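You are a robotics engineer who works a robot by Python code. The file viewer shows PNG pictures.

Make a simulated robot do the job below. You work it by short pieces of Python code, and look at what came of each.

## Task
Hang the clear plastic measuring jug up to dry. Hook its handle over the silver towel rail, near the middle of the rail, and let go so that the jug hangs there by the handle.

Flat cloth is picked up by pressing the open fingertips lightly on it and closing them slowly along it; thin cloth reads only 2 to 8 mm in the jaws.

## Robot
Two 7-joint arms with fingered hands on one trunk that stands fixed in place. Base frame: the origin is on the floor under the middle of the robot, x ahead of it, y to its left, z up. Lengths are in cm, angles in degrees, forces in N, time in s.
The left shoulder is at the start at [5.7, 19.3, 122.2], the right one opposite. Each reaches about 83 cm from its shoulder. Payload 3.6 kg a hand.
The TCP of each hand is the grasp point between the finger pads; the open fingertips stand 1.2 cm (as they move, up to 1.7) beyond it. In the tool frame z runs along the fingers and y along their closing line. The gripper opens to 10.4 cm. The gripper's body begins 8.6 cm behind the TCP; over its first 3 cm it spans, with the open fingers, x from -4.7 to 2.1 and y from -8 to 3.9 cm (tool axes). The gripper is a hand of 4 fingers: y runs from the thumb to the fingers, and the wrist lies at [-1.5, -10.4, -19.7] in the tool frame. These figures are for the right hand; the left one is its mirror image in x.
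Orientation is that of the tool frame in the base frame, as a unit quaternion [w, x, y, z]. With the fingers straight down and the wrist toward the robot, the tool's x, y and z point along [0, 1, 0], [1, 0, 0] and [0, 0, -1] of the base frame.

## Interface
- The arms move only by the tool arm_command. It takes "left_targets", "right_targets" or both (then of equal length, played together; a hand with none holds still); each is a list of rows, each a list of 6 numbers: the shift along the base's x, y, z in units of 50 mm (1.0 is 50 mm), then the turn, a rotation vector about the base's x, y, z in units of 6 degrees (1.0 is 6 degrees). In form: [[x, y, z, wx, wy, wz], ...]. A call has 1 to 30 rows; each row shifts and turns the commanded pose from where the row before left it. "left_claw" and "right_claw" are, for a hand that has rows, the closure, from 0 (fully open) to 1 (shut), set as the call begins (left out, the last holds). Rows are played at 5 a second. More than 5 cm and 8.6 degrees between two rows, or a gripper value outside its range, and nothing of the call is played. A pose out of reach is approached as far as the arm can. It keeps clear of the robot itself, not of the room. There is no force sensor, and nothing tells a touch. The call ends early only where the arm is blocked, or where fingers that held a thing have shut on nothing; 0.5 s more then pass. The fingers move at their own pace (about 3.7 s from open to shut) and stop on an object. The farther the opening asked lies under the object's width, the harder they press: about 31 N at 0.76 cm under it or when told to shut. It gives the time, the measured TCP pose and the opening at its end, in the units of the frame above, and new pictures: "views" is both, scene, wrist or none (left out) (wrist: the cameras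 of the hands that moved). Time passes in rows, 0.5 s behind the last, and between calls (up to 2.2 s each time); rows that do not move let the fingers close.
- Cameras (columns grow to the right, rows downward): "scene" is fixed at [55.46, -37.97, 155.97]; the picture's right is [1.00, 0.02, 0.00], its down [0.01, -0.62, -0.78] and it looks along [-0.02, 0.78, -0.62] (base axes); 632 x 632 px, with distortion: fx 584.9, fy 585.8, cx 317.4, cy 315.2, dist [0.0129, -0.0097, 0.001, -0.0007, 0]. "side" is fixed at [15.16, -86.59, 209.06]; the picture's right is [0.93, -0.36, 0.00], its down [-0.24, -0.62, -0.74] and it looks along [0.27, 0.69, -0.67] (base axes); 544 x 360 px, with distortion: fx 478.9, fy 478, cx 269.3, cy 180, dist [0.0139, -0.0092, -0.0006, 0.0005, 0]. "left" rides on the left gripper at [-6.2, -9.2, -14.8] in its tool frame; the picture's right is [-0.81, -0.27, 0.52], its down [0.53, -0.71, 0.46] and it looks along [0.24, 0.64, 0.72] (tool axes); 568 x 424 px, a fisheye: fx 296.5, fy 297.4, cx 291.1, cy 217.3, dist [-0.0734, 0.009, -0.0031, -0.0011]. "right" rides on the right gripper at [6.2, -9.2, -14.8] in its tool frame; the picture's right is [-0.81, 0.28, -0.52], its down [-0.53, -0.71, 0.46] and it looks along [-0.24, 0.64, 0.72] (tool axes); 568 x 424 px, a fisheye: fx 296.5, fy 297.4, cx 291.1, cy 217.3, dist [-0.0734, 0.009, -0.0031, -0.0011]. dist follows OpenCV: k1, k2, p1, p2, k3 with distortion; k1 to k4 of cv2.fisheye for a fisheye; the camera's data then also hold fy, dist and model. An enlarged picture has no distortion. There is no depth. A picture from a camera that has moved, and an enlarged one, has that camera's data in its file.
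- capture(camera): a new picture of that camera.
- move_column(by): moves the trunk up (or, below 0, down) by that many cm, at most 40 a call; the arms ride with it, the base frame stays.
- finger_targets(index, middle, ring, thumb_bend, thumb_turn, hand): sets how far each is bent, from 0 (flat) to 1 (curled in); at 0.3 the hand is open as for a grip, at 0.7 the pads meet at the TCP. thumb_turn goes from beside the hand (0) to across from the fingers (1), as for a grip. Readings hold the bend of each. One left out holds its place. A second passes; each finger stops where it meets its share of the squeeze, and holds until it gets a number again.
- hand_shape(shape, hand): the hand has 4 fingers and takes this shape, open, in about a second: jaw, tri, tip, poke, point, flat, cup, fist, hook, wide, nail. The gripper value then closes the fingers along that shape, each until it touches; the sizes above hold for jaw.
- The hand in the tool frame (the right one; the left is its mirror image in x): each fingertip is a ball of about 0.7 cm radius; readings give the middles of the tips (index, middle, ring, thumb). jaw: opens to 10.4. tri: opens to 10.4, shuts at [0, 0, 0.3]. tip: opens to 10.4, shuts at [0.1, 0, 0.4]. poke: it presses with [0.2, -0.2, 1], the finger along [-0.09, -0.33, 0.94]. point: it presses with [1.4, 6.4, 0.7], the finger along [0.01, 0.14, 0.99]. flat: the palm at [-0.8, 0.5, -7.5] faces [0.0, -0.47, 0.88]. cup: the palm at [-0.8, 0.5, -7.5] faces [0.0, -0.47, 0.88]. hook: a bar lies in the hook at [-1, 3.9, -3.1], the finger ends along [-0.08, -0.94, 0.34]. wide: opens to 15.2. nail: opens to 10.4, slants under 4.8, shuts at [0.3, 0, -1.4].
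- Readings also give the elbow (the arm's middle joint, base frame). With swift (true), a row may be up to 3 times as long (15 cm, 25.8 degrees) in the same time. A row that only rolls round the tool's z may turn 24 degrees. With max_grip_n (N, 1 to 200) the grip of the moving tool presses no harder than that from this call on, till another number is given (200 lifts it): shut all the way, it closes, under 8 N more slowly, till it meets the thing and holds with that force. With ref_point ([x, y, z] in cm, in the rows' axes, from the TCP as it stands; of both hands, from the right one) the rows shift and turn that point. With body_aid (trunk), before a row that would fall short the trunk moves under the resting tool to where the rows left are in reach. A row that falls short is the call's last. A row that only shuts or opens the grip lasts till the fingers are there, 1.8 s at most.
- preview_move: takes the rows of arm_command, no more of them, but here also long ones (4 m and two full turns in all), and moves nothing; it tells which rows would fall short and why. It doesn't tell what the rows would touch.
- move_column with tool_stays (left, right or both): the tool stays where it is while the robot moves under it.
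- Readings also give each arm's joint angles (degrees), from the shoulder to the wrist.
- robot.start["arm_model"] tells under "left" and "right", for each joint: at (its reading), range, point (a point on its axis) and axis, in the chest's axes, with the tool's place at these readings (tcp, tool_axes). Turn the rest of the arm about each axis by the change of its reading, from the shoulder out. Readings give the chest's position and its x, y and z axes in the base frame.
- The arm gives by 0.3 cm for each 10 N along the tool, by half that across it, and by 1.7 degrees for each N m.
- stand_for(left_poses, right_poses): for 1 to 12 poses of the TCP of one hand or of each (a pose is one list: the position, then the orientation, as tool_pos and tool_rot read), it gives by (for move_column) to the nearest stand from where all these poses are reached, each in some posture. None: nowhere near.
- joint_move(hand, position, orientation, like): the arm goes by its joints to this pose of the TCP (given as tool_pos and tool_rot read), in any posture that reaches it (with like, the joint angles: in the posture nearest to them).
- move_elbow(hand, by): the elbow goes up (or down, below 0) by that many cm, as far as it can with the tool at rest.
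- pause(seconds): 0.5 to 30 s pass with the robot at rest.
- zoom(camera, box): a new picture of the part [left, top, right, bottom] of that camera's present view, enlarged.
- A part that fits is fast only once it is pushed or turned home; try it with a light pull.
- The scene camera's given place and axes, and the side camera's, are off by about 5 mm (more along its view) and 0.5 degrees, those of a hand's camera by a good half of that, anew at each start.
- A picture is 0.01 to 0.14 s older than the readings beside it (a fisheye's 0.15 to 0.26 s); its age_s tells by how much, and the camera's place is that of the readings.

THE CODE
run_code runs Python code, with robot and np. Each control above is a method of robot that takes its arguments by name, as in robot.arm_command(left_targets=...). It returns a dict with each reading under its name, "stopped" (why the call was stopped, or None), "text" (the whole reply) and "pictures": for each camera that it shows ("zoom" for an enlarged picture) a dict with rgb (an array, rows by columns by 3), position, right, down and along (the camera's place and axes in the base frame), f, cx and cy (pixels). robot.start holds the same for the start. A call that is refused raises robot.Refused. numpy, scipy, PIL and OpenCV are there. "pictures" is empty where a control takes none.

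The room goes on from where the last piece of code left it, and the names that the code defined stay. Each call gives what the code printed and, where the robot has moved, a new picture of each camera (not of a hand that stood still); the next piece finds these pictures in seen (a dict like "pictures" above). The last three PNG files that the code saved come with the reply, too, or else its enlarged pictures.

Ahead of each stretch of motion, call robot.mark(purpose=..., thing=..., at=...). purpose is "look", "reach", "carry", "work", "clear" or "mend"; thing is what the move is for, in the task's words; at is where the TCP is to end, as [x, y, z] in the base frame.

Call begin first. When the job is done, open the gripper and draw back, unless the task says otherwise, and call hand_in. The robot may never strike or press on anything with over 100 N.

Request:
begin()

```text
The code runs in /workdir/runs/start0.
time: 0.0
left_tool_pos: [33.16, 38.17, 122.63]
left_tool_rot: [0.0, 0.707, 0.707, 0.0]
left_gripper_width: 10.38
left_shape: jaw
left_bend: [0.3, 0.3, 0.3, 0.3, 0.97]
left_fingertips: [[-0.64, 5.82, 0.24], [1.11, 5.92, 0.33], [2.77, 6.03, -0.04], [0.01, -5.87, 0.17]]
left_joint angles: [72.3, 122.0, -21.9, 124.3, 113.2, -67.4, 19.9]
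left_elbow: [-4.44, 46.28, 134.47]
right_tool_pos: [35.43, 3.77, 128.36]
right_tool_rot: [0.0, 0.707, 0.707, 0.0]
right_gripper_width: 10.35
right_shape: jaw
right_bend: [0.3, 0.3, 0.3, 0.3, 0.97]
right_fingertips: [[0.6, 5.8, 0.28], [-1.06, 5.85, 0.35], [-2.85, 5.93, -0.01], [0.01, -5.92, 0.15]]
right_joint angles: [145.3, 15.1, -68.0, 111.4, -86.6, 111.0, -84.0]
right_elbow: [31.02, -24.88, 139.28]
trunk travel left (down, up): [-45.2, 8.5]
chest position: [3.82, 0.02, 123.03]
chest axes: [[0.9204, 0.0, -0.3909], [0.0, 1.0, 0.0], [0.3909, 0.0, 0.9204]]
at 0 s; pictures: scene, right, left, side
```

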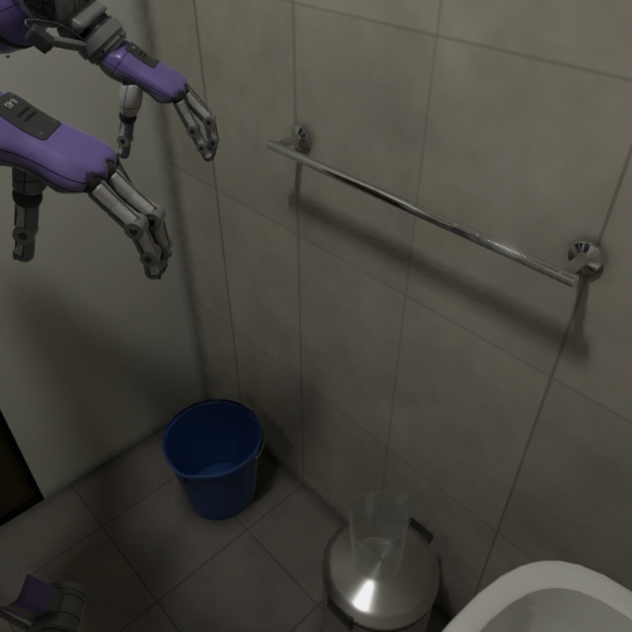

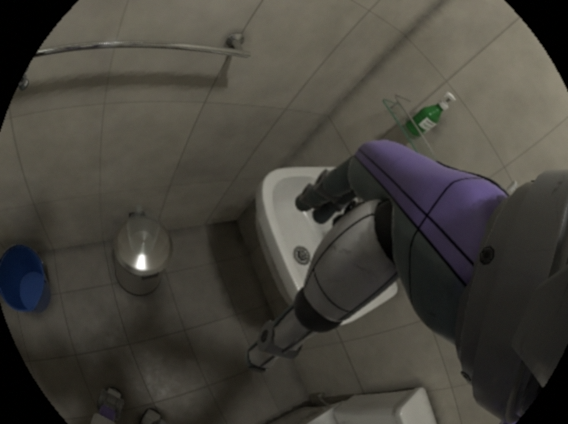

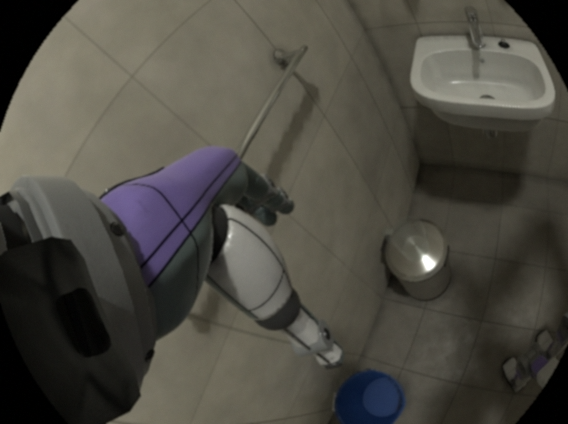

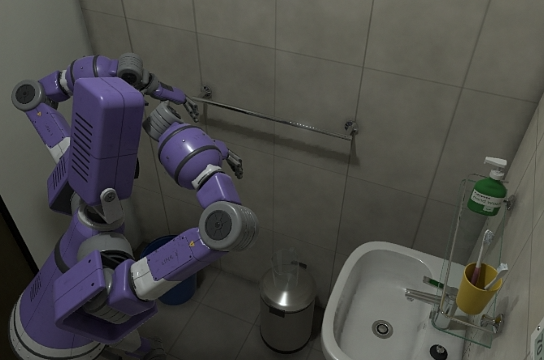

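```python
print(robot.start.keys())
print(robot.start['arm_model'])
for k,v in robot.start['pictures'].items(): print(k,{a:b for a,b in v.items() if a!='rgb'})
z1=robot.zoom(camera='scene',box=[310,470,450,610])
z2=robot.zoom(camera='side',box=[245,235,335,325])
z3=robot.zoom(camera='right',box=[100,195,190,285])
print(z1['text'])
```

```text
dict_keys(['stopped', 'text', 'time', 'left_tool_pos', 'left_tool_rot', 'left_gripper_width', 'left_shape', 'left_bend', 'left_fingertips', 'left_joint angles', 'left_elbow', 'right_tool_pos', 'right_tool_rot', 'right_gripper_width', 'right_shape', 'right_bend', 'right_fingertips', 'right_joint angles', 'right_elbow', 'trunk travel left (down, up)', 'chest position', 'chest axes', 'pictures', 'arm_model'])
{'left': {'at': [72.33, 121.99, -21.94, 124.3, 113.21, -67.4, 19.91], 'range': [[-66.0, 170.0], [-23.0, 147.0], [-147.0, 147.0], [2.0, 144.0], [-164.0, 164.0], [-115.0, 115.0], [-172.0, 172.0]], 'point': [[2.0, 12.46, 0.0], [2.0, 19.26, 0.0], [-2.73, 27.2, 1.5], [-12.05, 46.3, 7.31], [-5.24, 45.77, 14.16], [9.77, 39.61, 25.12], [14.53, 39.62, 22.38]], 'axis': [[0.0, -1.0, 0.0], [0.3035, 0.0, 0.9528], [0.5048, -0.8481, -0.1608], [0.6361, 0.4914, -0.5948], [-0.7665, 0.3144, -0.56], [-0.1697, -0.9401, -0.2956], [-0.8664, -0.0007, 0.4994]], 'slides': [False, False, False, False, False, False, False], 'tcp': [27.1, 38.13, 11.06], 'tool_axes': [[-0.0004, 1.0, 0.0006], [0.9202, 0.0002, 0.3913], [0.3913, 0.0007, -0.9202]]}, 'right': {'at': [145.33, 15.11, -68.01, 111.38, -86.6, 110.97, -83.99], 'range': [[-66.0, 170.0], [-23.0, 147.0], [-147.0, 147.0], [2.0, 144.0], [-164.0, 164.0], [-115.0, 115.0], [-172.0, 172.0]], 'point': [[2.0, -12.46, 0.0], [2.0, -19.26, 0.0], [7.14, -21.7, 7.43], [18.64, -24.79, 25.97], [16.64, -15.98, 29.43], [9.61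, 2.2, 31.28], [14.38, 2.2, 28.53]], 'axis': [[0.0, -1.0, 0.0], [0.8224, 0.0, -0.5689], [0.5492, -0.2607, 0.794], [-0.8181, -0.3615, 0.4472], [-0.3589, 0.9286, 0.0941], [-0.497, -0.1048, -0.8614], [0.8662, 0.0, -0.4997]], 'slides': [False, False, False, False, False, False, False], 'tcp': [26.94, 3.7, 17.21], 'tool_axes': [[0.0, 1.0, 0.0], [0.9204, 0.0, 0.391], [0.391, 0.0, -0.9204]]}}
scene {'position': array([ 55.46, -37.97, 155.97]), 'right': array([0.9998, 0.0214, 0.    ]), 'down': array([ 0.0134, -0.6248, -0.7807]), 'along': array([-0.0167,  0.7805, -0.6249]), 'f': 584.9, 'cx': 317.4, 'cy': 315.2, 'fy': 585.8, 'dist': array([ 0.0129, -0.0097,  0.001 , -0.0007,  0.    ]), 'model': 'radial', 'age_s': 0.068}
right {'position': array([ 26.07,   9.84, 143.19]), 'right': array([ 0.2751, -0.8104,  0.5173]), 'down': array([-0.7139, -0.5325, -0.4547]), 'along': array([ 0.644 , -0.2443, -0.7251]), 'f': 296.5, 'cx': 291.1, 'cy': 217.3, 'fy': 297.4, 'dist': array([-0.0734,  0.009 , -0.0031, -0.0011]), 'model': 'fisheye', 'age_s': 0.213}
left {'position': array([ 23.77,  31.87, 137.52]), 'right': array([-0.2746, -0.81  , -0.5182]), 'down': array([-0.7133,  0.533 , -0.4551]), 'along': array([ 0.6448,  0.2446, -0.7241]), 'f': 296.5, 'cx': 291.1, 'cy': 217.3, 'fy': 297.4, 'dist': array([-0.0734,  0.009 , -0.0031, -0.0011]), 'model': 'fisheye', 'age_s': 0.249}
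side {'position': array([ 15.16, -86.59, 209.06]), 'right': array([ 0.934 , -0.3573,  0.    ]), 'down': array([-0.2389, -0.6246, -0.7435]), 'along': array([ 0.2656,  0.6944, -0.6687]), 'f': 478.9, 'cx': 269.3, 'cy': 180.0, 'fy': 478.0, 'dist': array([ 0.0139, -0.0092, -0.0006,  0.0005,  0.    ]), 'model': 'radial', 'age_s': 0.039}
4.52 times; it has an f, cx and cy of its own
at 0 s; pictures: 002_zoom.png, 003_zoom.png, 004_zoom.png
```

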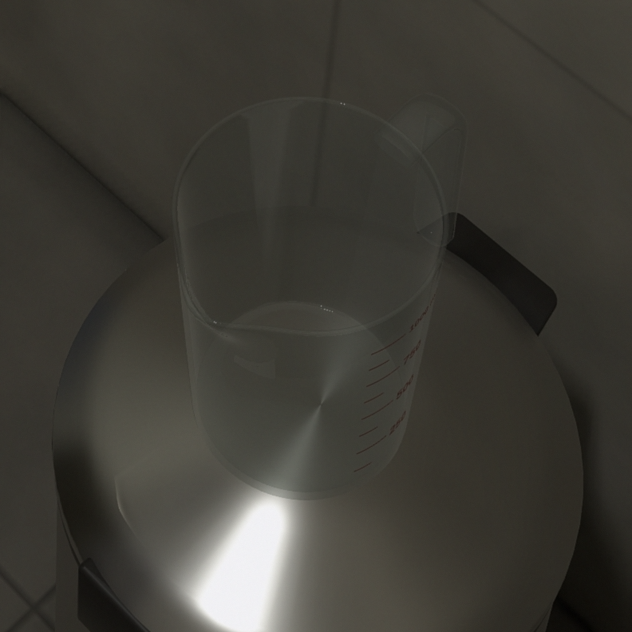

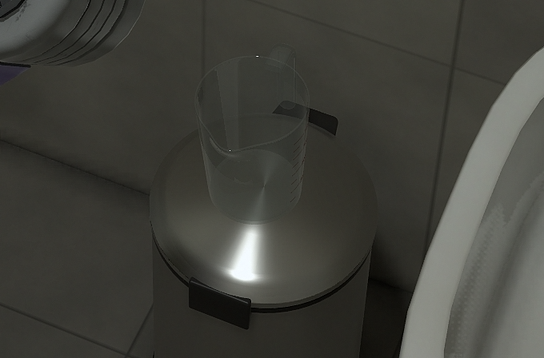

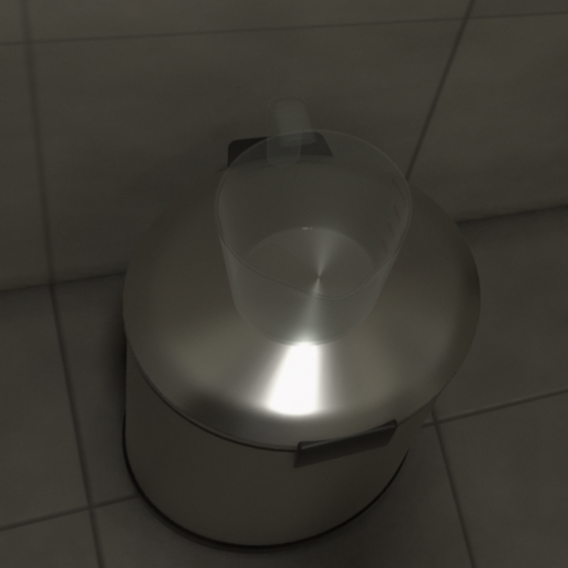

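```python
import cv2
from PIL import Image
def enh(rgb,lo=None,hi=None,scale=1.5):
    a=rgb.astype(np.float32)
    g=a.mean(2)
    if lo is None: lo=np.percentile(g,1)
    if hi is None: hi=np.percentile(g,92)
    b=np.clip((a-lo)/(hi-lo),0,1)*255
    b=cv2.resize(b,None,fx=scale,fy=scale,interpolation=cv2.INTER_CUBIC)
    return np.clip(b,0,255).astype(np.uint8)
def zoomavg(cam,box,n=4):
    ps=[robot.zoom(camera=cam,box=box)['pictures']['zoom'] for i in range(n)]
    p=dict(ps[0]); p['rgb']=np.mean([q['rgb'].astype(np.float32) for q in ps],0)
    return p
Zs=zoomavg('scene',[330,480,435,585])
Zd=zoomavg('side',[258,240,318,300])
Zr=zoomavg('right',[117,203,172,258])
Zl=zoomavg('left',[380,215,450,285])
for n,p in [('s',Zs),('d',Zd),('r',Zr),('l',Zl)]:
    print(n,p['rgb'].shape,{a:b for a,b in p.items() if a!='rgb'})
Image.fromarray(enh(Zs['rgb'],35,85)).save('a.png')
Image.fromarray(enh(Zd['rgb'],35,100,2.5)).save('b.png')
Image.fromarray(enh(Zl['rgb'])).save('c.png')
```

```text
s (632, 632, 3) {'position': array([ 55.46, -37.97, 155.97]), 'right': array([0.9998, 0.0214, 0.    ]), 'down': array([ 0.0134, -0.6248, -0.7807]), 'along': array([-0.0167,  0.7805, -0.6249]), 'f': 3527.9, 'cx': -76.3, 'cy': -988.6, 'age_s': 0.068}
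d (358, 544, 3) {'position': array([ 15.16, -86.59, 209.06]), 'right': array([ 0.934 , -0.3573,  0.    ]), 'down': array([-0.2389, -0.6246, -0.7435]), 'along': array([ 0.2656,  0.6944, -0.6687]), 'f': 2858.3, 'cx': 160.3, 'cy': -359.0, 'age_s': 0.039}
r (568, 568, 3) {'position': array([ 26.07,   9.84, 143.19]), 'right': array([ 0.2751, -0.8104,  0.5173]), 'down': array([-0.7139, -0.5325, -0.4547]), 'along': array([ 0.644 , -0.2443, -0.7251]), 'f': 2118.9, 'cx': 1476.6, 'cy': 172.2, 'age_s': 0.213}
l (568, 568, 3) {'position': array([ 23.77,  31.87, 137.52]), 'right': array([-0.2746, -0.81  , -0.5182]), 'down': array([-0.7133,  0.533 , -0.4551]), 'along': array([ 0.6448,  0.2446, -0.7241]), 'f': 1803.0, 'cx': -561.3, 'cy': 52.0, 'age_s': 0.249}
at 0 s; pictures: a.png, b.png, c.png
```

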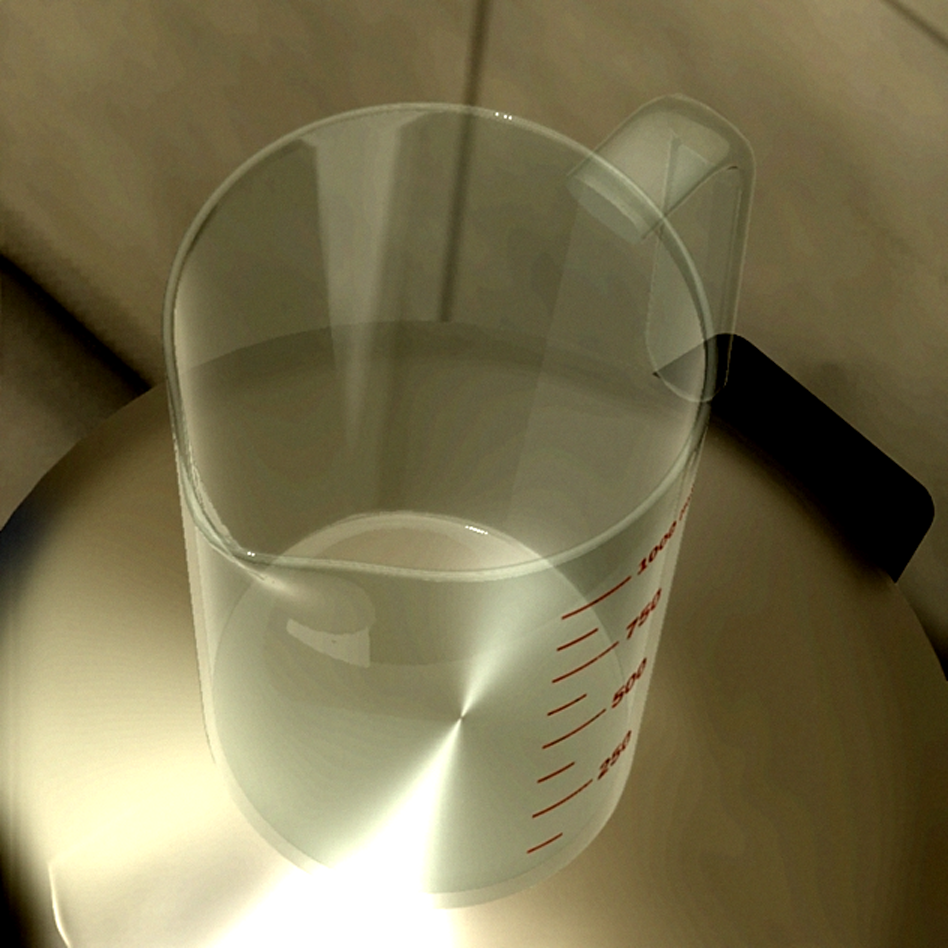

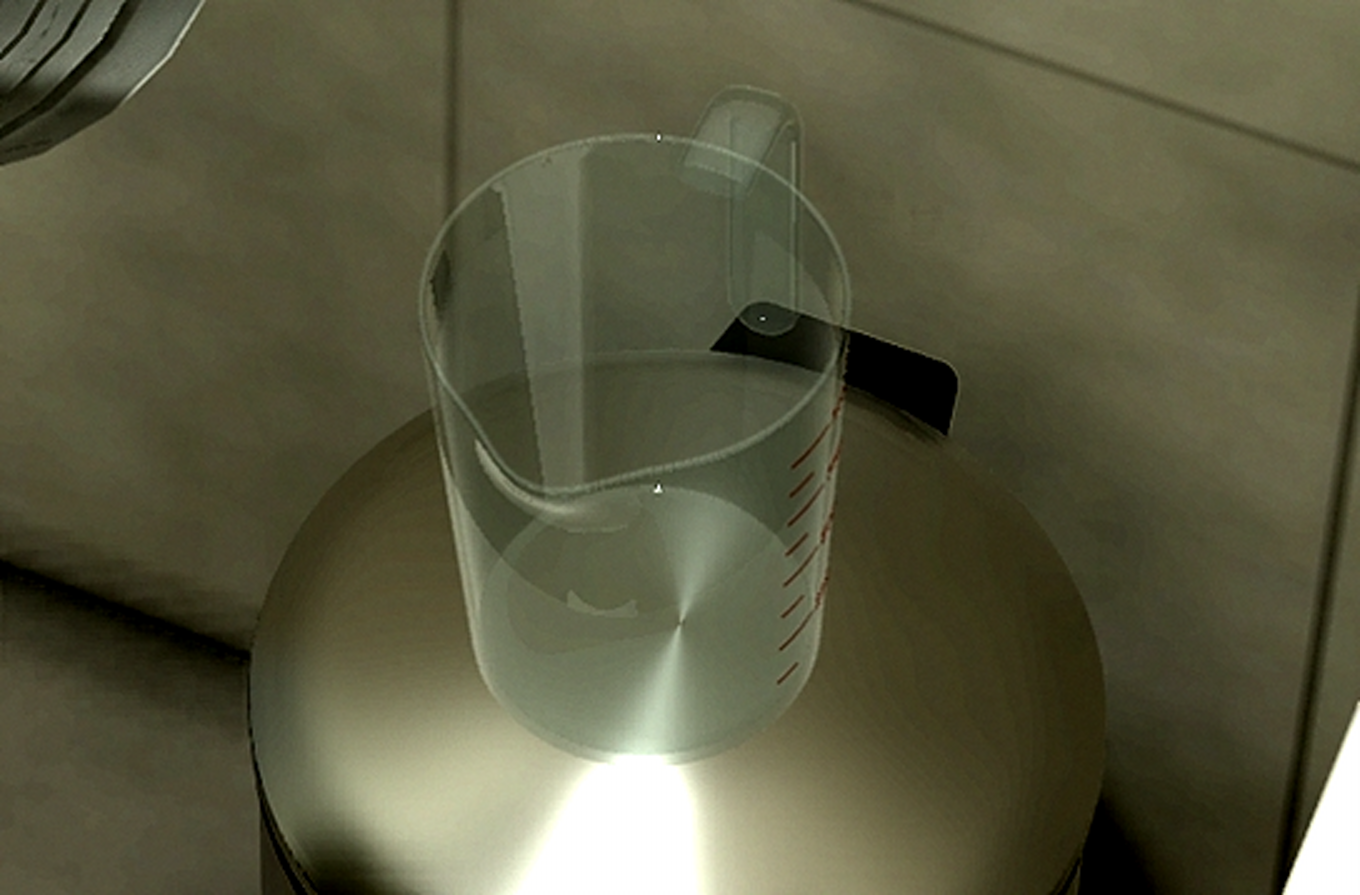

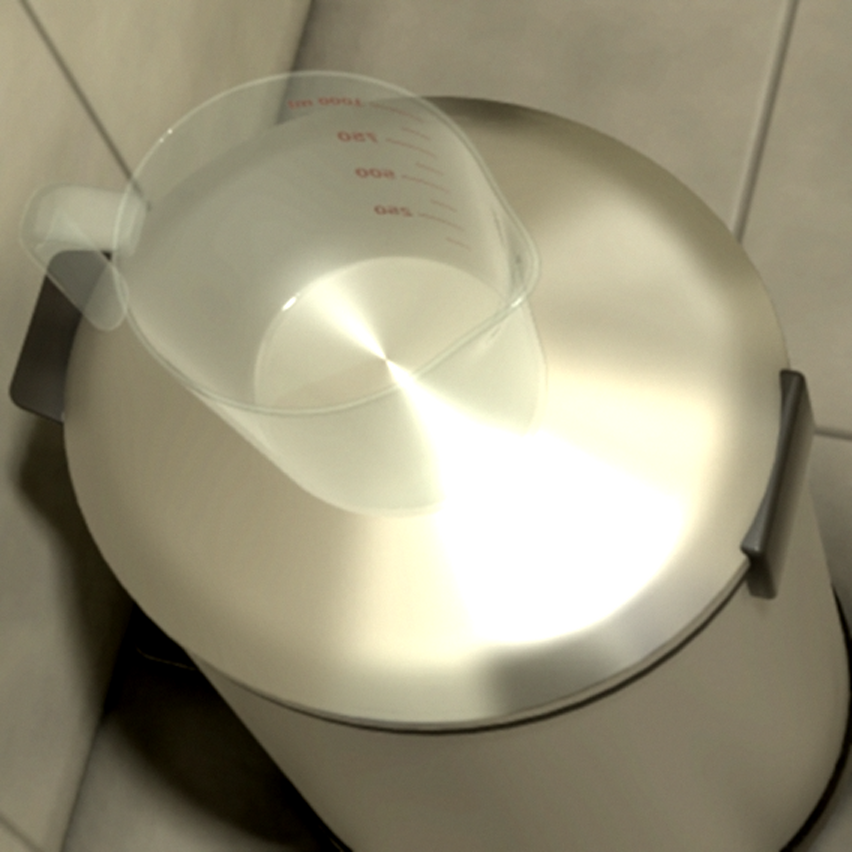

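```python
Image.fromarray(enh(Zr['rgb'],35,100)).save('a.png')
R={}
R['sA']=zoomavg('scene',[240,95,345,200],1)
R['sB']=zoomavg('scene',[520,210,625,315],1)
R['dA']=zoomavg('side',[165,65,255,125],1)
R['dB']=zoomavg('side',[300,100,390,160],1)
R['rB']=zoomavg('right',[200,15,270,85],1)
R['lB']=zoomavg('left',[255,30,325,100],1)
R['rA']=zoomavg('right',[0,35,70,105],1)
def tile(ims,w=None):
    h=max(i.shape[0] for i in ims)
    return np.hstack([np.pad(i,((0,h-i.shape[0]),(0,0),(0,0))) for i in ims])
Image.fromarray(tile([enh(R[k]['rgb'],0,160,1) for k in ['sA','sB']])).save('b.png')
Image.fromarray(np.vstack([np.pad(tile([enh(R[k]['rgb'],0,160,1) for k in ['dA','dB']]),((0,0),(0,48),(0,0))),tile([enh(R[k]['rgb'],0,160,1) for k in ['rB','lB']])])).save('c.png')
for k in R: print(k,R[k]['rgb'].shape)
```

```text
sA (632, 632, 3)
sB (632, 632, 3)
dA (358, 544, 3)
dB (358, 544, 3)
rB (568, 568, 3)
lB (568, 568, 3)
rA (568, 568, 3)
at 0 s; pictures: a.png, b.png, c.png
```

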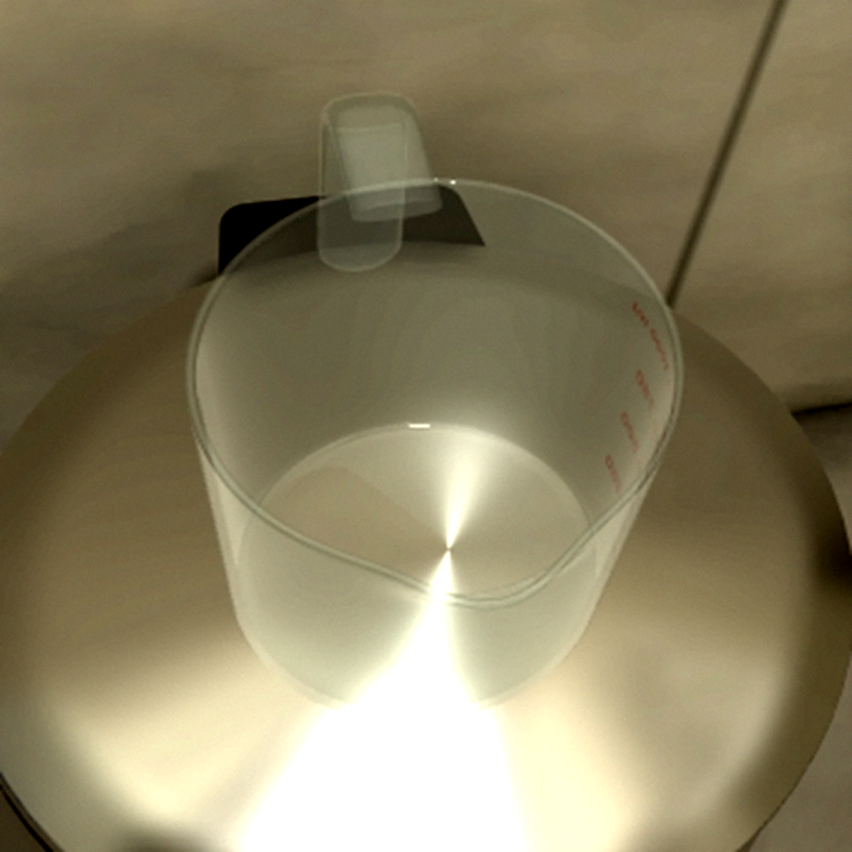

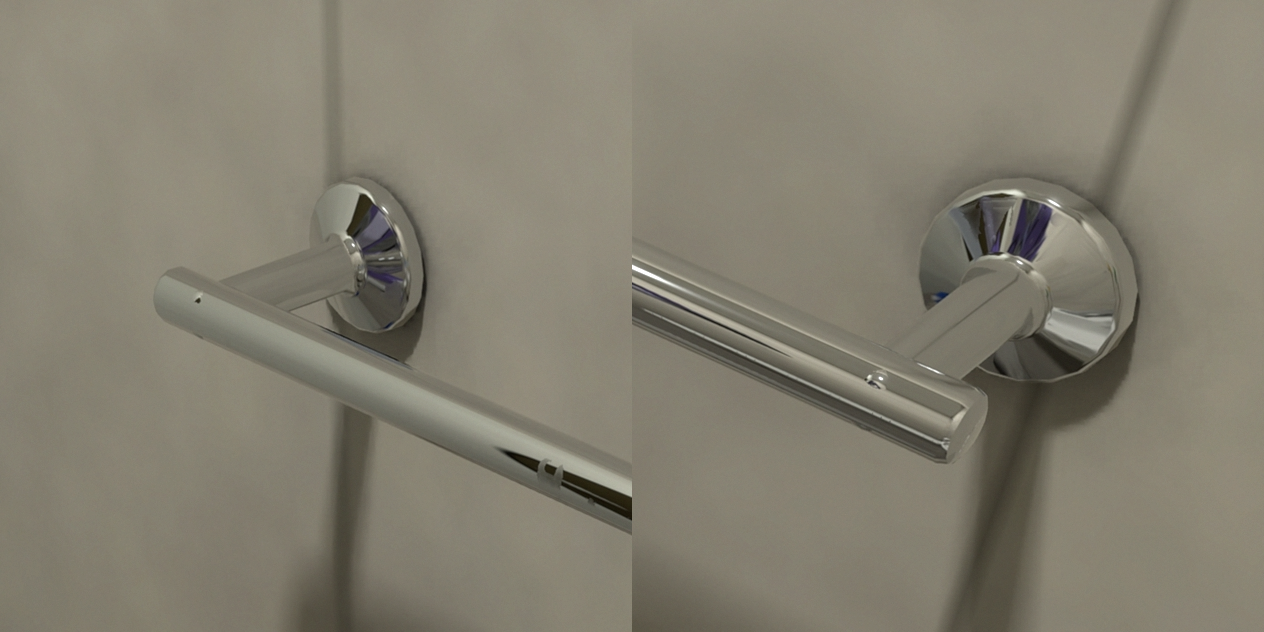

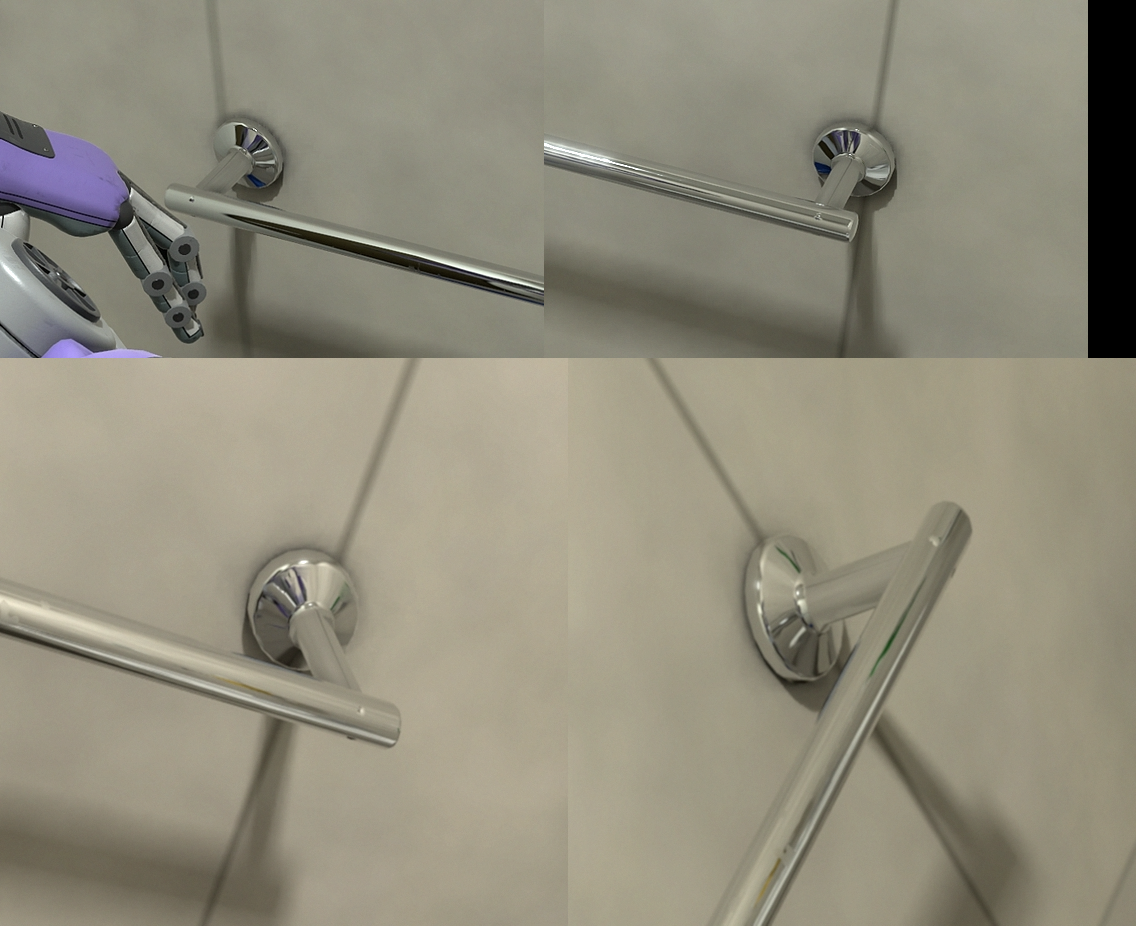

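```python
np.set_printoptions(precision=2,suppress=True,linewidth=150)
def ray(p,uv):
    d=p['along']+p['right']*(uv[0]-p['cx'])/p['f']+p['down']*(uv[1]-p['cy'])/p.get('fy',p['f'])
    return np.array(p['position'],float),d/np.linalg.norm(d)
def proj(p,X):
    X=np.atleast_2d(X)-p['position']
    x,y,z=X@p['right'],X@p['down'],X@p['along']
    if p.get('model')=='fisheye':
        r=np.hypot(x,y); th=np.arctan2(r,z); k=p['dist']
        td=th*(1+k[0]*th**2+k[1]*th**4+k[2]*th**6+k[3]*th**8)
        return np.c_[p['f']*td*x/r+p['cx'],p['fy']*td*y/r+p['cy']]
    a,b=x/z,y/z
    if p.get('model')=='radial':
        k1,k2,p1,p2,k3=p['dist']; r2=a*a+b*b; s=1+k1*r2+k2*r2**2
        a,b=a*s+2*p1*a*b+p2*(r2+2*a*a),b*s+p1*(r2+2*b*b)+2*p2*a*b
    return np.c_[p['f']*a+p['cx'],p.get('fy',p['f'])*b+p['cy']]
def tri(obs):
    A=np.zeros((3,3));b=np.zeros(3);rs=[ray(p,uv) for p,uv in obs]
    for o,d in rs:
        M=np.eye(3)-np.outer(d,d);A+=M;b+=M@o
    X=np.linalg.solve(A,b)
    return X,np.array([np.linalg.norm(np.cross(X-o,d)) for o,d in rs])
def un(uv,s): return (np.array(uv,float)+.5)/s-.5
OBS={
'lid':[('s',Zs,un((461.5,717),1.5)),('d',Zd,un((681,623),2.5)),('l',Zl,un((387,359),1.5)),('r',Zr,un((448,549),1.5))],
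'spout':[('s',Zs,un((232,553),1.5)),('d',Zd,un((545,493),2.5)),('l',Zl,un((533,275),1.5)),('r',Zr,un((490,603),1.5))],
'htip':[('s',Zs,un((685,393),1.5)),('d',Zd,un((763,331),2.5)),('l',Zl,un((118,322),1.5)),('r',Zr,un((358,267),1.5))],
'hroot':[('s',Zs,un((609,205),1.5)),('d',Zd,un((717,178),2.5)),('l',Zl,un((132,227),1.5)),('r',Zr,un((396,208),1.5))],
'B':[('s',R['sB'],(967-632,426)),('d',R['dB'],(853-544,227)),('r',R['rB'],(394,728-358)),('l',R['lB'],(952-568,520-358))],
'Bpost':[('s',R['sB'],(1005-632,297)),('d',R['dB'],(848-544,170)),('r',R['rB'],(312,626-358)),('l',R['lB'],(813-568,602-358))],
'Bfl':[('s',R['sB'],(1031-632,277)),('d',R['dB'],(855-544,158)),('r',R['rB'],(302,605-358)),('l',R['lB'],(787-568,610-358))],
'A':[('s',R['sA'],(170,295)),('d',R['dA'],(169,197))],
'Apost':[('s',R['sA'],(343,263)),('d',R['dA'],(240,162))],
'Afl':[('s',R['sA'],(371,254)),('d',R['dA'],(250,154))],
}
for k,o in OBS.items(): print(k,*tri([(p,uv) for c,p,uv in o]))
Image.fromarray(enh(R['rA']['rgb'],0,160,1)).save('a.png')
```

```text
lid [67.01 25.31 40.5 ] [0.43 0.61 0.24 0.51]
spout [61.04 21.48 53.98] [0.41 0.51 0.19 0.29]
htip [72.49 32.33 42.75] [0.48 0.54 0.43 0.6 ]
hroot [69.69 30.23 53.39] [0.45 0.48 0.33 0.48]
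B [ 86.51  23.01 112.77] [0.48 0.24 0.45 0.71]
Bpost [ 89.01  28.16 112.68] [0.48 0.27 0.46 0.69]
Bfl [ 89.91  29.05 112.68] [0.43 0.24 0.44 0.67]
A [ 43.7   68.2  111.82] [0.36 0.36]
Apost [ 48.98  70.48 111.94] [0.42 0.42]
Afl [ 49.84  71.16 111.97] [0.43 0.43]
at 0 s; pictures: a.png
```

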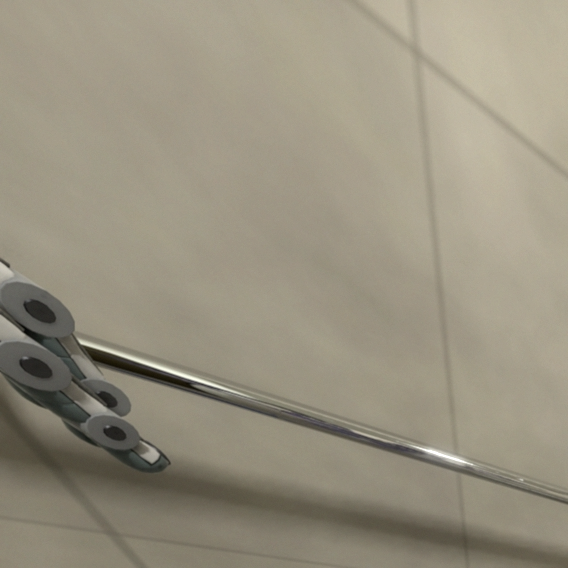

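```python
from scipy.optimize import least_squares
from scipy.spatial.transform import Rotation as Rot, Slerp
def adj(p,c):
    q=dict(p); M=Rot.from_rotvec(np.radians(c[3:6])).as_matrix()
    q['position']=p['position']+c[:3]
    for k in ['right','down','along']: q[k]=M@p[k]
    return q
rim={'s':(Zs,1.5,[(168,330),(185,245),(240,172),(320,122),(420,105),(520,120),(600,162),(690,265),(712,360),(695,450),(630,530),(560,562)]),
'd':(Zd,2.5,[(422,300),(440,235),(495,178),(560,146),(630,136),(700,145),(790,187),(835,245),(848,300),(832,370),(790,418)]),
'l':(Zl,1.5,[(118,240),(135,175),(190,113),(250,83),(320,73),(390,86),(450,125),(135,322),(200,390),(290,413)]),
'r':(Zr,1.5,[(191,370),(215,285),(270,228),(350,192),(440,181),(530,197),(610,243),(665,310),(679,375),(655,460),(205,440)])}
bot={'s':(Zs,1.5,[(245,815),(300,870),(460,906),(540,876),(600,825)]),
'd':(Zd,2.5,[(490,690),(540,738),(590,760),(700,762),(760,735),(805,688)]),
'l':(Zl,1.5,[(330,500),(390,516),(430,513),(546,380)]),
'r':(Zr,1.5,[(250,640),(290,685),(330,707),(520,695),(570,650)])}
cams=['s','d','l','r']
keys=list(OBS)
X0=np.concatenate([np.zeros(24)]+[tri([(p,uv) for c,p,uv in OBS[k]])[0] for k in keys]+[[66,26,54.3,5.8,40.5,4.8]])
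def res(x):
    C={c:x[6*i:6*i+6] for i,c in enumerate(cams)}
    P={k:x[24+3*i:27+3*i] for i,k in enumerate(keys)}
    J=x[-6:]; r=[]
    for c in cams:
        s=1 if c in 'sd' else .55
        r+=list(C[c][:3]/(.4*s))+list(C[c][3:]/(.35*s))
    for k in keys:
        sg={'lid':.03,'spout':.2,'htip':.15,'hroot':.1}.get(k,.08)
        for c,p,uv in OBS[k]:
            o,d=ray(adj(p,C[c]),uv); r+=list(np.cross(P[k]-o,d)/sg)
    for D,z,rad,sg in [(rim,J[2],J[3],.07),(bot,J[4],J[5],.12)]:
        for c,(p,s,pts) in D.items():
            q=adj(p,C[c])
            for uv in pts:
                o,d=ray(q,un(uv,s)); X=o+d*(z-o[2])/d[2]; r.append((np.hypot(*(X[:2]-J[:2]))-rad)/sg)
    for k in ['A','Apost','Afl','Bpost','Bfl']: r.append((P[k][2]-P['B'][2])/.05)
    return np.array(r)
sol=least_squares(res,X0); x=sol.x
CAM={c:x[6*i:6*i+6] for i,c in enumerate(cams)}
P={k:x[24+3*i:27+3*i] for i,k in enumerate(keys)}; J=x[-6:]
print(sol.cost,len(sol.fun));print(CAM);print(P);print(J)
sd=np.sqrt(np.diag(np.linalg.inv(sol.jac.T@sol.jac)));print(sd[24:])
for k in ['spout','htip','hroot']:
    v=P[k][:2]-J[:2];print(k,np.linalg.norm(v),np.degrees(np.arctan2(v[1],v[0])),P[k][2]-J[2])
u=P['B']-P['A'];print(np.linalg.norm(u));u[2]=0;u/=np.linalg.norm(u);n=np.array([-u[1],u[0],0]);M=(P['A']+P['B'])/2
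print(u,n,np.degrees(np.arctan2(n[1],n[0])),M,[(k,(P[k]-M)@n) for k in ['Apost','Afl','Bpost','Bfl']])
```

```text
141.97490956257906 195
{'s': array([ 0.42,  0.05, -0.95,  0.18,  0.74, -0.32]), 'd': array([ 0.25, -0.24, -0.72,  0.42,  0.5 , -0.57]), 'l': array([-0.18,  0.06,  0.71,  0.65,  0.43, -0.02]), 'r': array([-0.02,  0.  , -0.2 ,  0.54,  0.69,  0.05])}
{'lid': array([66.67, 26.36, 38.94]), 'spout': array([60.72, 22.33, 52.73]), 'htip': array([72.33, 33.48, 41.01]), 'hroot': array([69.57, 31.23, 51.88]), 'B': array([ 87.06,  23.26, 111.82]), 'Bpost': array([ 89.58,  28.44, 111.8 ]), 'Bfl': array([ 90.49,  29.34, 111.79]), 'A': array([ 44.4 ,  68.07, 111.82]), 'Apost': array([ 49.7 ,  70.45, 111.83]), 'Afl': array([ 50.56,  71.16, 111.83])}
[65.46 27.07 53.28  5.83 38.73  4.94]
[0.31 0.28 0.58 0.3  0.28 0.56 0.35 0.33 0.63 0.32 0.29 0.52 0.31 0.22 0.24 0.33 0.23 0.24 0.33 0.24 0.24 0.31 0.44 0.25 0.32 0.44 0.25 0.32 0.44
 0.25 0.29 0.27 0.49 0.03 0.57 0.07]
spout 6.7013236707906065 -135.03485052159488 -0.5507757596552167
htip 9.392445209091479 43.06670815029997 -12.27132580164858
hroot 5.84914131934044 45.398210289686325 -1.404150914017066
61.87002867399812
[ 0.69 -0.72  0.  ] [0.72 0.69 0.  ] 43.59256769652528 [ 65.73  45.67 111.82] [('Apost', np.float64(5.480518968677433)), ('Afl', np.float64(6.591843104585606)), ('Bpost', np.float64(5.392708207599887)), ('Bfl', np.float64(6.676895760625542))]
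at 0 s; pictures: none, as the robot has not moved
```

```python
print(sol.fun[24:])
def quat(Rm):
    q=Rot.from_matrix(Rm).as_quat(); return [float(q[3]),float(q[0]),float(q[1]),float(q[2])]
def mat(q): return Rot.from_quat([q[1],q[2],q[3],q[0]]).as_matrix()
def ori(az,pitch,side):
    a,p=np.radians([az,pitch]); z=np.array([np.cos(a)*np.cos(p),np.sin(a)*np.cos(p),-np.sin(p)])
    y=side*np.array([-np.sin(a),np.cos(a),0]); return np.c_[np.cross(y,z),y,z]
for az,pitch,side,z in [(44,90,-1,51),(44,70,-1,51),(44,55,-1,51),(44,55,1,51),(44,20,1,48.5),(20,20,1,48.5),(0,20,1,48.5),(90,90,-1,51)]:
    Rm=ori(az,pitch,side)
    try:
        r=robot.stand_for(left_poses=[[65.7,26.5,z]+quat(Rm)])
        print(az,pitch,side,'wrist',np.array([65.7,26.5,z])+Rm@[1.5,-10.4,-19.7],r['text'])
    except Exception as e: print(e)
```

```text
[ 0.24  0.04  0.04 -0.21 -0.06 -0.11 -0.08  0.18 -0.04  0.07 -0.12  0.01 -0.13 -0.51 -0.3   0.21 -0.21 -0.09 -0.69 -0.12 -0.28  0.64  0.9   0.37
 -0.27 -0.25 -0.19  0.88 -0.32  0.07  0.37  0.91  0.2  -0.8  -0.23 -0.42  0.42 -0.09 -0.    0.32 -0.71 -0.42  0.26  0.51  0.14 -0.77  0.52 -0.24
  0.93 -0.17  0.42  1.3  -0.8   0.05 -0.4   0.03 -0.77 -0.15  0.72 -0.59 -0.36  0.14 -0.07 -0.33  0.05 -0.19  0.16 -0.34  0.12  0.14  0.59  0.28
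 -0.9   0.55  0.14 -0.37 -0.18 -0.51  0.4  -0.38  0.58  0.06  0.22  0.14 -0.03  0.05  0.13  0.08 -0.08 -0.11  0.49  0.02 -0.02 -0.35  0.06 -0.02
  0.59  0.02 -0.03 -0.42  0.08 -0.02  0.22  0.27 -0.43  0.05 -0.26  0.19 -0.33  0.06 -0.28  0.14 -0.41 -2.48  1.41  1.07 -0.05  0.28 -0.12 -0.63
  0.3  -0.55 -1.19 -1.23 -2.   -1.12  0.27  0.91  0.93  0.33 -0.33 -1.61 -0.11  2.86  3.38  0.93  1.1   0.77 -0.12 -0.34 -0.36 -1.07 -0.35 -0.82
 -0.89  1.61 -0.36  0.89  1.78  1.74  2.54 -1.62 -0.86 -0.06  1.88  2.89  3.85 -4.82 -3.84 -3.18  1.73 -4.1  -2.82 -1.9   2.73  3.55  0.04  0.1
  0.11 -0.5  -0.54]
44 90 -1 wrist [59.55 35.02 70.7 ] by: -40.0
44 70 -1 wrist [54.64 30.28 70.02] by: -40.0
44 55 -1 wrist [51.23 26.99 68.  ] by: -30.0
44 55 1 wrist [63.91 10.32 66.28] by: -40.0
44 20 1 wrist [59.24  5.8  53.83] by: -40.0
20 20 1 wrist [51.38 10.22 53.83] by: -40.0
0 20 1 wrist [46.68 16.1  53.83] by: -40.0
90 90 -1 wrist [55.3 28.  70.7] by: -30.0
at 0 s; pictures: scene, side
```

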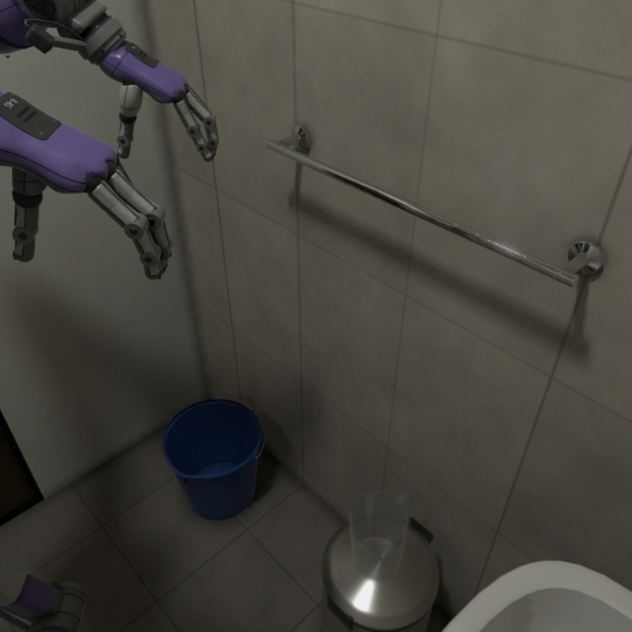

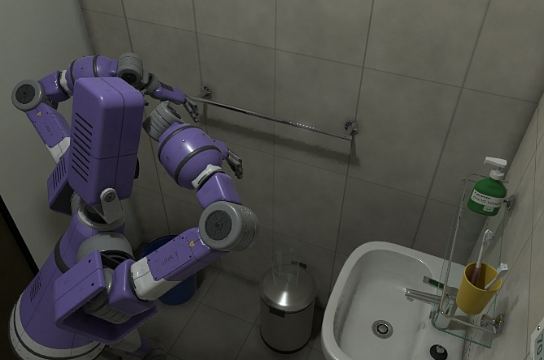

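```python
bot_all=bot; bot={}
rim['l']=(Zl,1.5,rim['l'][2][:7]+rim['l'][2][7:]); 
sol=least_squares(res,X0,loss='soft_l1'); x=sol.x
CAM={c:x[6*i:6*i+6] for i,c in enumerate(cams)}
P={k:x[24+3*i:27+3*i] for i,k in enumerate(keys)}; J=x[-6:]
print(sol.cost,len(sol.fun));print(CAM);print(P);print(J)
for k in ['spout','htip','hroot']:
    v=P[k][:2]-J[:2];print(k,np.linalg.norm(v),np.degrees(np.arctan2(v[1],v[0])),P[k][2]-J[2])
u=P['B']-P['A'];u[2]=0;u/=np.linalg.norm(u);n=np.array([-u[1],u[0],0]);M=(P['A']+P['B'])/2
print(u,n,np.degrees(np.arctan2(n[1],n[0])),M)
AM=robot.start['arm_model']
def fk(q,hand='left',cp=None,ca=None):
    m=AM[hand]; Rr=np.eye(3); t=np.zeros(3); pts=[]
    for i in range(7):
        p=np.array(m['point'][i]); a=np.array(m['axis'][i]); a=a/np.linalg.norm(a)
        pts.append(Rr@p+t)
        Ri=Rot.from_rotvec(a*np.radians(q[i]-m['at'][i])).as_matrix()
        t=t+Rr@(p-Ri@p); Rr=Rr@Ri
    A=np.array(ca).T; cp=np.array(cp)
    return cp+A@(Rr@np.array(m['tcp'])+t),A@Rr@np.array(m['tool_axes']).T,np.array(pts)@A.T+cp
S=robot.start
for h in ['left','right']:
    print(*fk(S[h+'_joint angles'],h,S['chest position'],S['chest axes']),sep='\n')
# sink rim
pics=S['pictures']
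for uv in [(445,628),(500,580),(550,562)]:
    o,d=ray(pics['scene'],uv); print('sink',[o+d*(z-o[2])/d[2] for z in (80,85,90)])
for uv in [(322,340),(335,285),(355,250),(375,242)]:
    o,d=ray(pics['side'],uv); print('sink',[o+d*(z-o[2])/d[2] for z in (80,85,90)])
```

```text
26.533602406789132 175
{'s': array([ 0.21, -0.37, -0.27,  0.03,  0.2 , -0.07]), 'd': array([-0.01,  0.03, -0.42,  0.15, -0.03, -0.37]), 'l': array([-0.05,  0.04,  0.68,  0.  , -0.05, -0.01]), 'r': array([-0.  ,  0.03, -0.05, -0.01,  0.17,  0.11])}
{'lid': array([67.23, 25.29, 40.25]), 'spout': array([61.26, 21.43, 53.79]), 'htip': array([72.8 , 32.38, 42.36]), 'hroot': array([69.99, 30.26, 53.04]), 'B': array([ 87.09,  23.  , 112.52]), 'Bpost': array([ 89.57,  28.17, 112.5 ]), 'Bfl': array([ 90.48,  29.07, 112.5 ]), 'A': array([ 44.24,  66.58, 112.52]), 'Apost': array([ 49.48,  69.03, 112.52]), 'Afl': array([ 50.34,  69.74, 112.53])}
[65.91 26.18 54.35  5.8  49.15 11.61]
spout 6.645695842733081 -134.36362873774587 -0.5666278065524608
htip 9.274689273676458 41.991624680281916 -11.99722298006538
hroot 5.780429582000589 45.004690505129346 -1.3184097805478459
[ 0.7  -0.71  0.  ] [0.71 0.7  0.  ] 44.5160703203097 [ 65.66  44.79 112.52]
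[ 33.09  38.15 122.63]
[[ 0.  1.  0.]
 [ 1. -0.  0.]
 [ 0.  0. -1.]]
[[  5.66  12.48 122.25]
 [  5.66  19.28 122.25]
 [  1.89  27.22 125.48]
 [ -4.41  46.32 134.48]
 [  4.53  45.78 138.12]
 [ 22.63  39.62 142.34]
 [ 25.94  39.63 137.96]]
[ 35.34   3.71 128.32]
[[-0.  1. -0.]
 [ 1.  0. -0.]
 [-0. -0. -1.]]
[[  5.66 -12.44 122.25]
 [  5.66 -19.24 122.25]
 [ 13.3  -21.68 127.07]
 [ 31.14 -24.76 139.63]
 [ 30.65 -15.95 143.6 ]
 [ 24.89   2.22 148.05]
 [ 28.21   2.22 143.65]]
sink [array([70.67, -5.04, 80.  ]), array([69.67, -7.21, 85.  ]), array([68.67, -9.38, 90.  ])]
sink [array([78.88,  1.25, 80.  ]), array([77.34, -1.33, 85.  ]), array([75.8 , -3.92, 90.  ])]
sink [array([86.25,  3.91, 80.  ]), array([84.22,  1.15, 85.  ]), array([82.19, -1.6 , 90.  ])]
sink [array([ 55.73, -23.86,  80.  ]), array([ 54.16, -26.29,  85.  ]), array([ 52.58, -28.72,  90.  ])]
sink [array([68.09, -7.76, 80.  ]), array([ 66.04, -10.82,  85.  ]), array([ 63.99, -13.87,  90.  ])]
sink [array([81.18,  2.87, 80.  ]), array([78.62, -0.6 , 85.  ]), array([76.06, -4.06, 90.  ])]
sink [array([89.51,  3.57, 80.  ]), array([86.63,  0.08, 85.  ]), array([83.74, -3.41, 90.  ])]
at 0 s; pictures: none, as the robot has not moved
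```

```python
Zh=zoomavg('scene',[70,15,240,185],1)
Zh2=zoomavg('scene',[0,90,210,300],1)
def rect(p,org,e1,e2,w,h,s=30,lo=0,hi=140):
    gx,gy=np.meshgrid(np.arange(int((w[1]-w[0])*s))/s+w[0],np.arange(int((h[1]-h[0])*s))/s+h[0])
    X=np.array(org)+gx.reshape(-1,1)*np.array(e1)+gy.reshape(-1,1)*np.array(e2)
    uv=proj(p,X).reshape(*gx.shape,2).astype(np.float32)
    im=cv2.remap(enh(p['rgb'],lo,hi,1),uv[...,0],uv[...,1],cv2.INTER_CUBIC)
    for a in range(int(w[0]),int(w[1])):
        for b in range(int(h[0]),int(h[1])):
            cv2.circle(im,(int((a-w[0])*s),int((b-h[0])*s)),3 if a%5==0 and b%5==0 else 1,(255,0,0) if a or b else (0,255,0),-1)
    return im
a=rect(Zh,np.array(S['left_tool_pos'])+[0,-.5,0],[1,0,0],[0,0,-1],(-10,10),(-16,3))
b=rect(Zh2,np.array(S['right_tool_pos'])+[0,-.5,0],[1,0,0],[0,0,-1],(-10,10),(-16,3))
Image.fromarray(tile([a,b])).save('a.png')
```

```text
at 0 s; pictures: a.png
```

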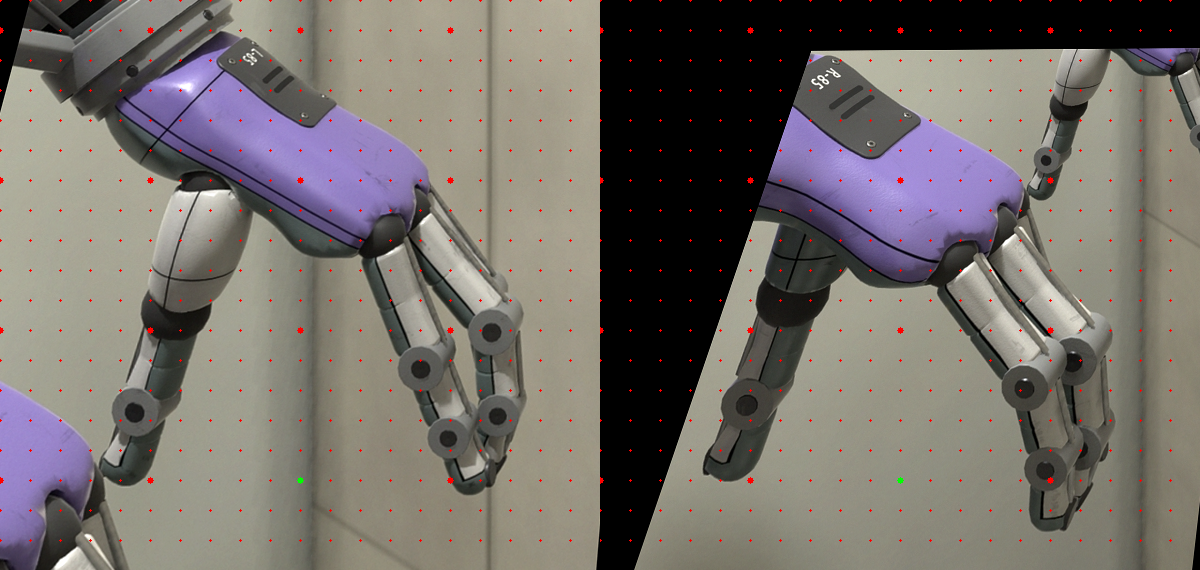

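```python
def Rz(a): return Rot.from_euler('z',a,degrees=True).as_matrix()
def Rax(ax,a): return Rot.from_rotvec(np.array(ax,float)/np.linalg.norm(ax)*np.radians(a)).as_matrix()
R0=mat([0,.7071,.7071,0])
Cj=np.array([J[0],J[1],J[2]])
def grasp(Cj,yaw=-15,depth=3.0):
    Rm=Rz(yaw)@R0
    p=Cj-5.47*Rm[:,1]-0.9*Rm[:,0]+[0,0,-depth]
    return p,Rax(Rm[:,0],-3.7)@Rm
pg,Rg=grasp(Cj);print(pg,Rg)
print(robot.stand_for(left_poses=[list(pg)+quat(Rg)])['text'])
print(robot.stand_for(left_poses=[list(pg+[1,0,-2])+quat(Rg)])['text'])
# pose of the hand with the jug's hook corner at the rail, tilted about it, raised along the jug's axis
Rj0=Rz(45); hook=np.array([8.0,0,-2.5])
def hang(tilt,up):
    Rj=Rax(u,tilt)@Rz(44.5); C=M-Rj@hook+Rj[:,2]*up
    return C+Rj@Rj0.T@(pg-Cj),Rj@Rj0.T@Rg
for t,up in [(10,13),(10,0),(22,0),(22,10)]:
    p,Rm=hang(t,up);print(t,up,p,Rm[:,2],robot.stand_for(left_poses=[list(p)+quat(Rm)])['text'])
```

```text
[60.39 26.72 51.35] [[ 0.26  0.96  0.06]
 [ 0.97 -0.26 -0.02]
 [-0.    0.06 -1.  ]]
by: -30.0
by: -30.0
10 13 [ 53.02  38.38 122.83] [ 0.19  0.1  -0.98] by: 0.0
10 0 [ 54.63  39.96 110.03] [ 0.19  0.1  -0.98] by: 0.0
22 0 [ 55.18  40.5  107.74] [ 0.33  0.24 -0.91] by: 0.0
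22 10 [ 52.5   37.87 117.02] [ 0.33  0.24 -0.91] by: 0.0
at 0 s; pictures: scene, side
```

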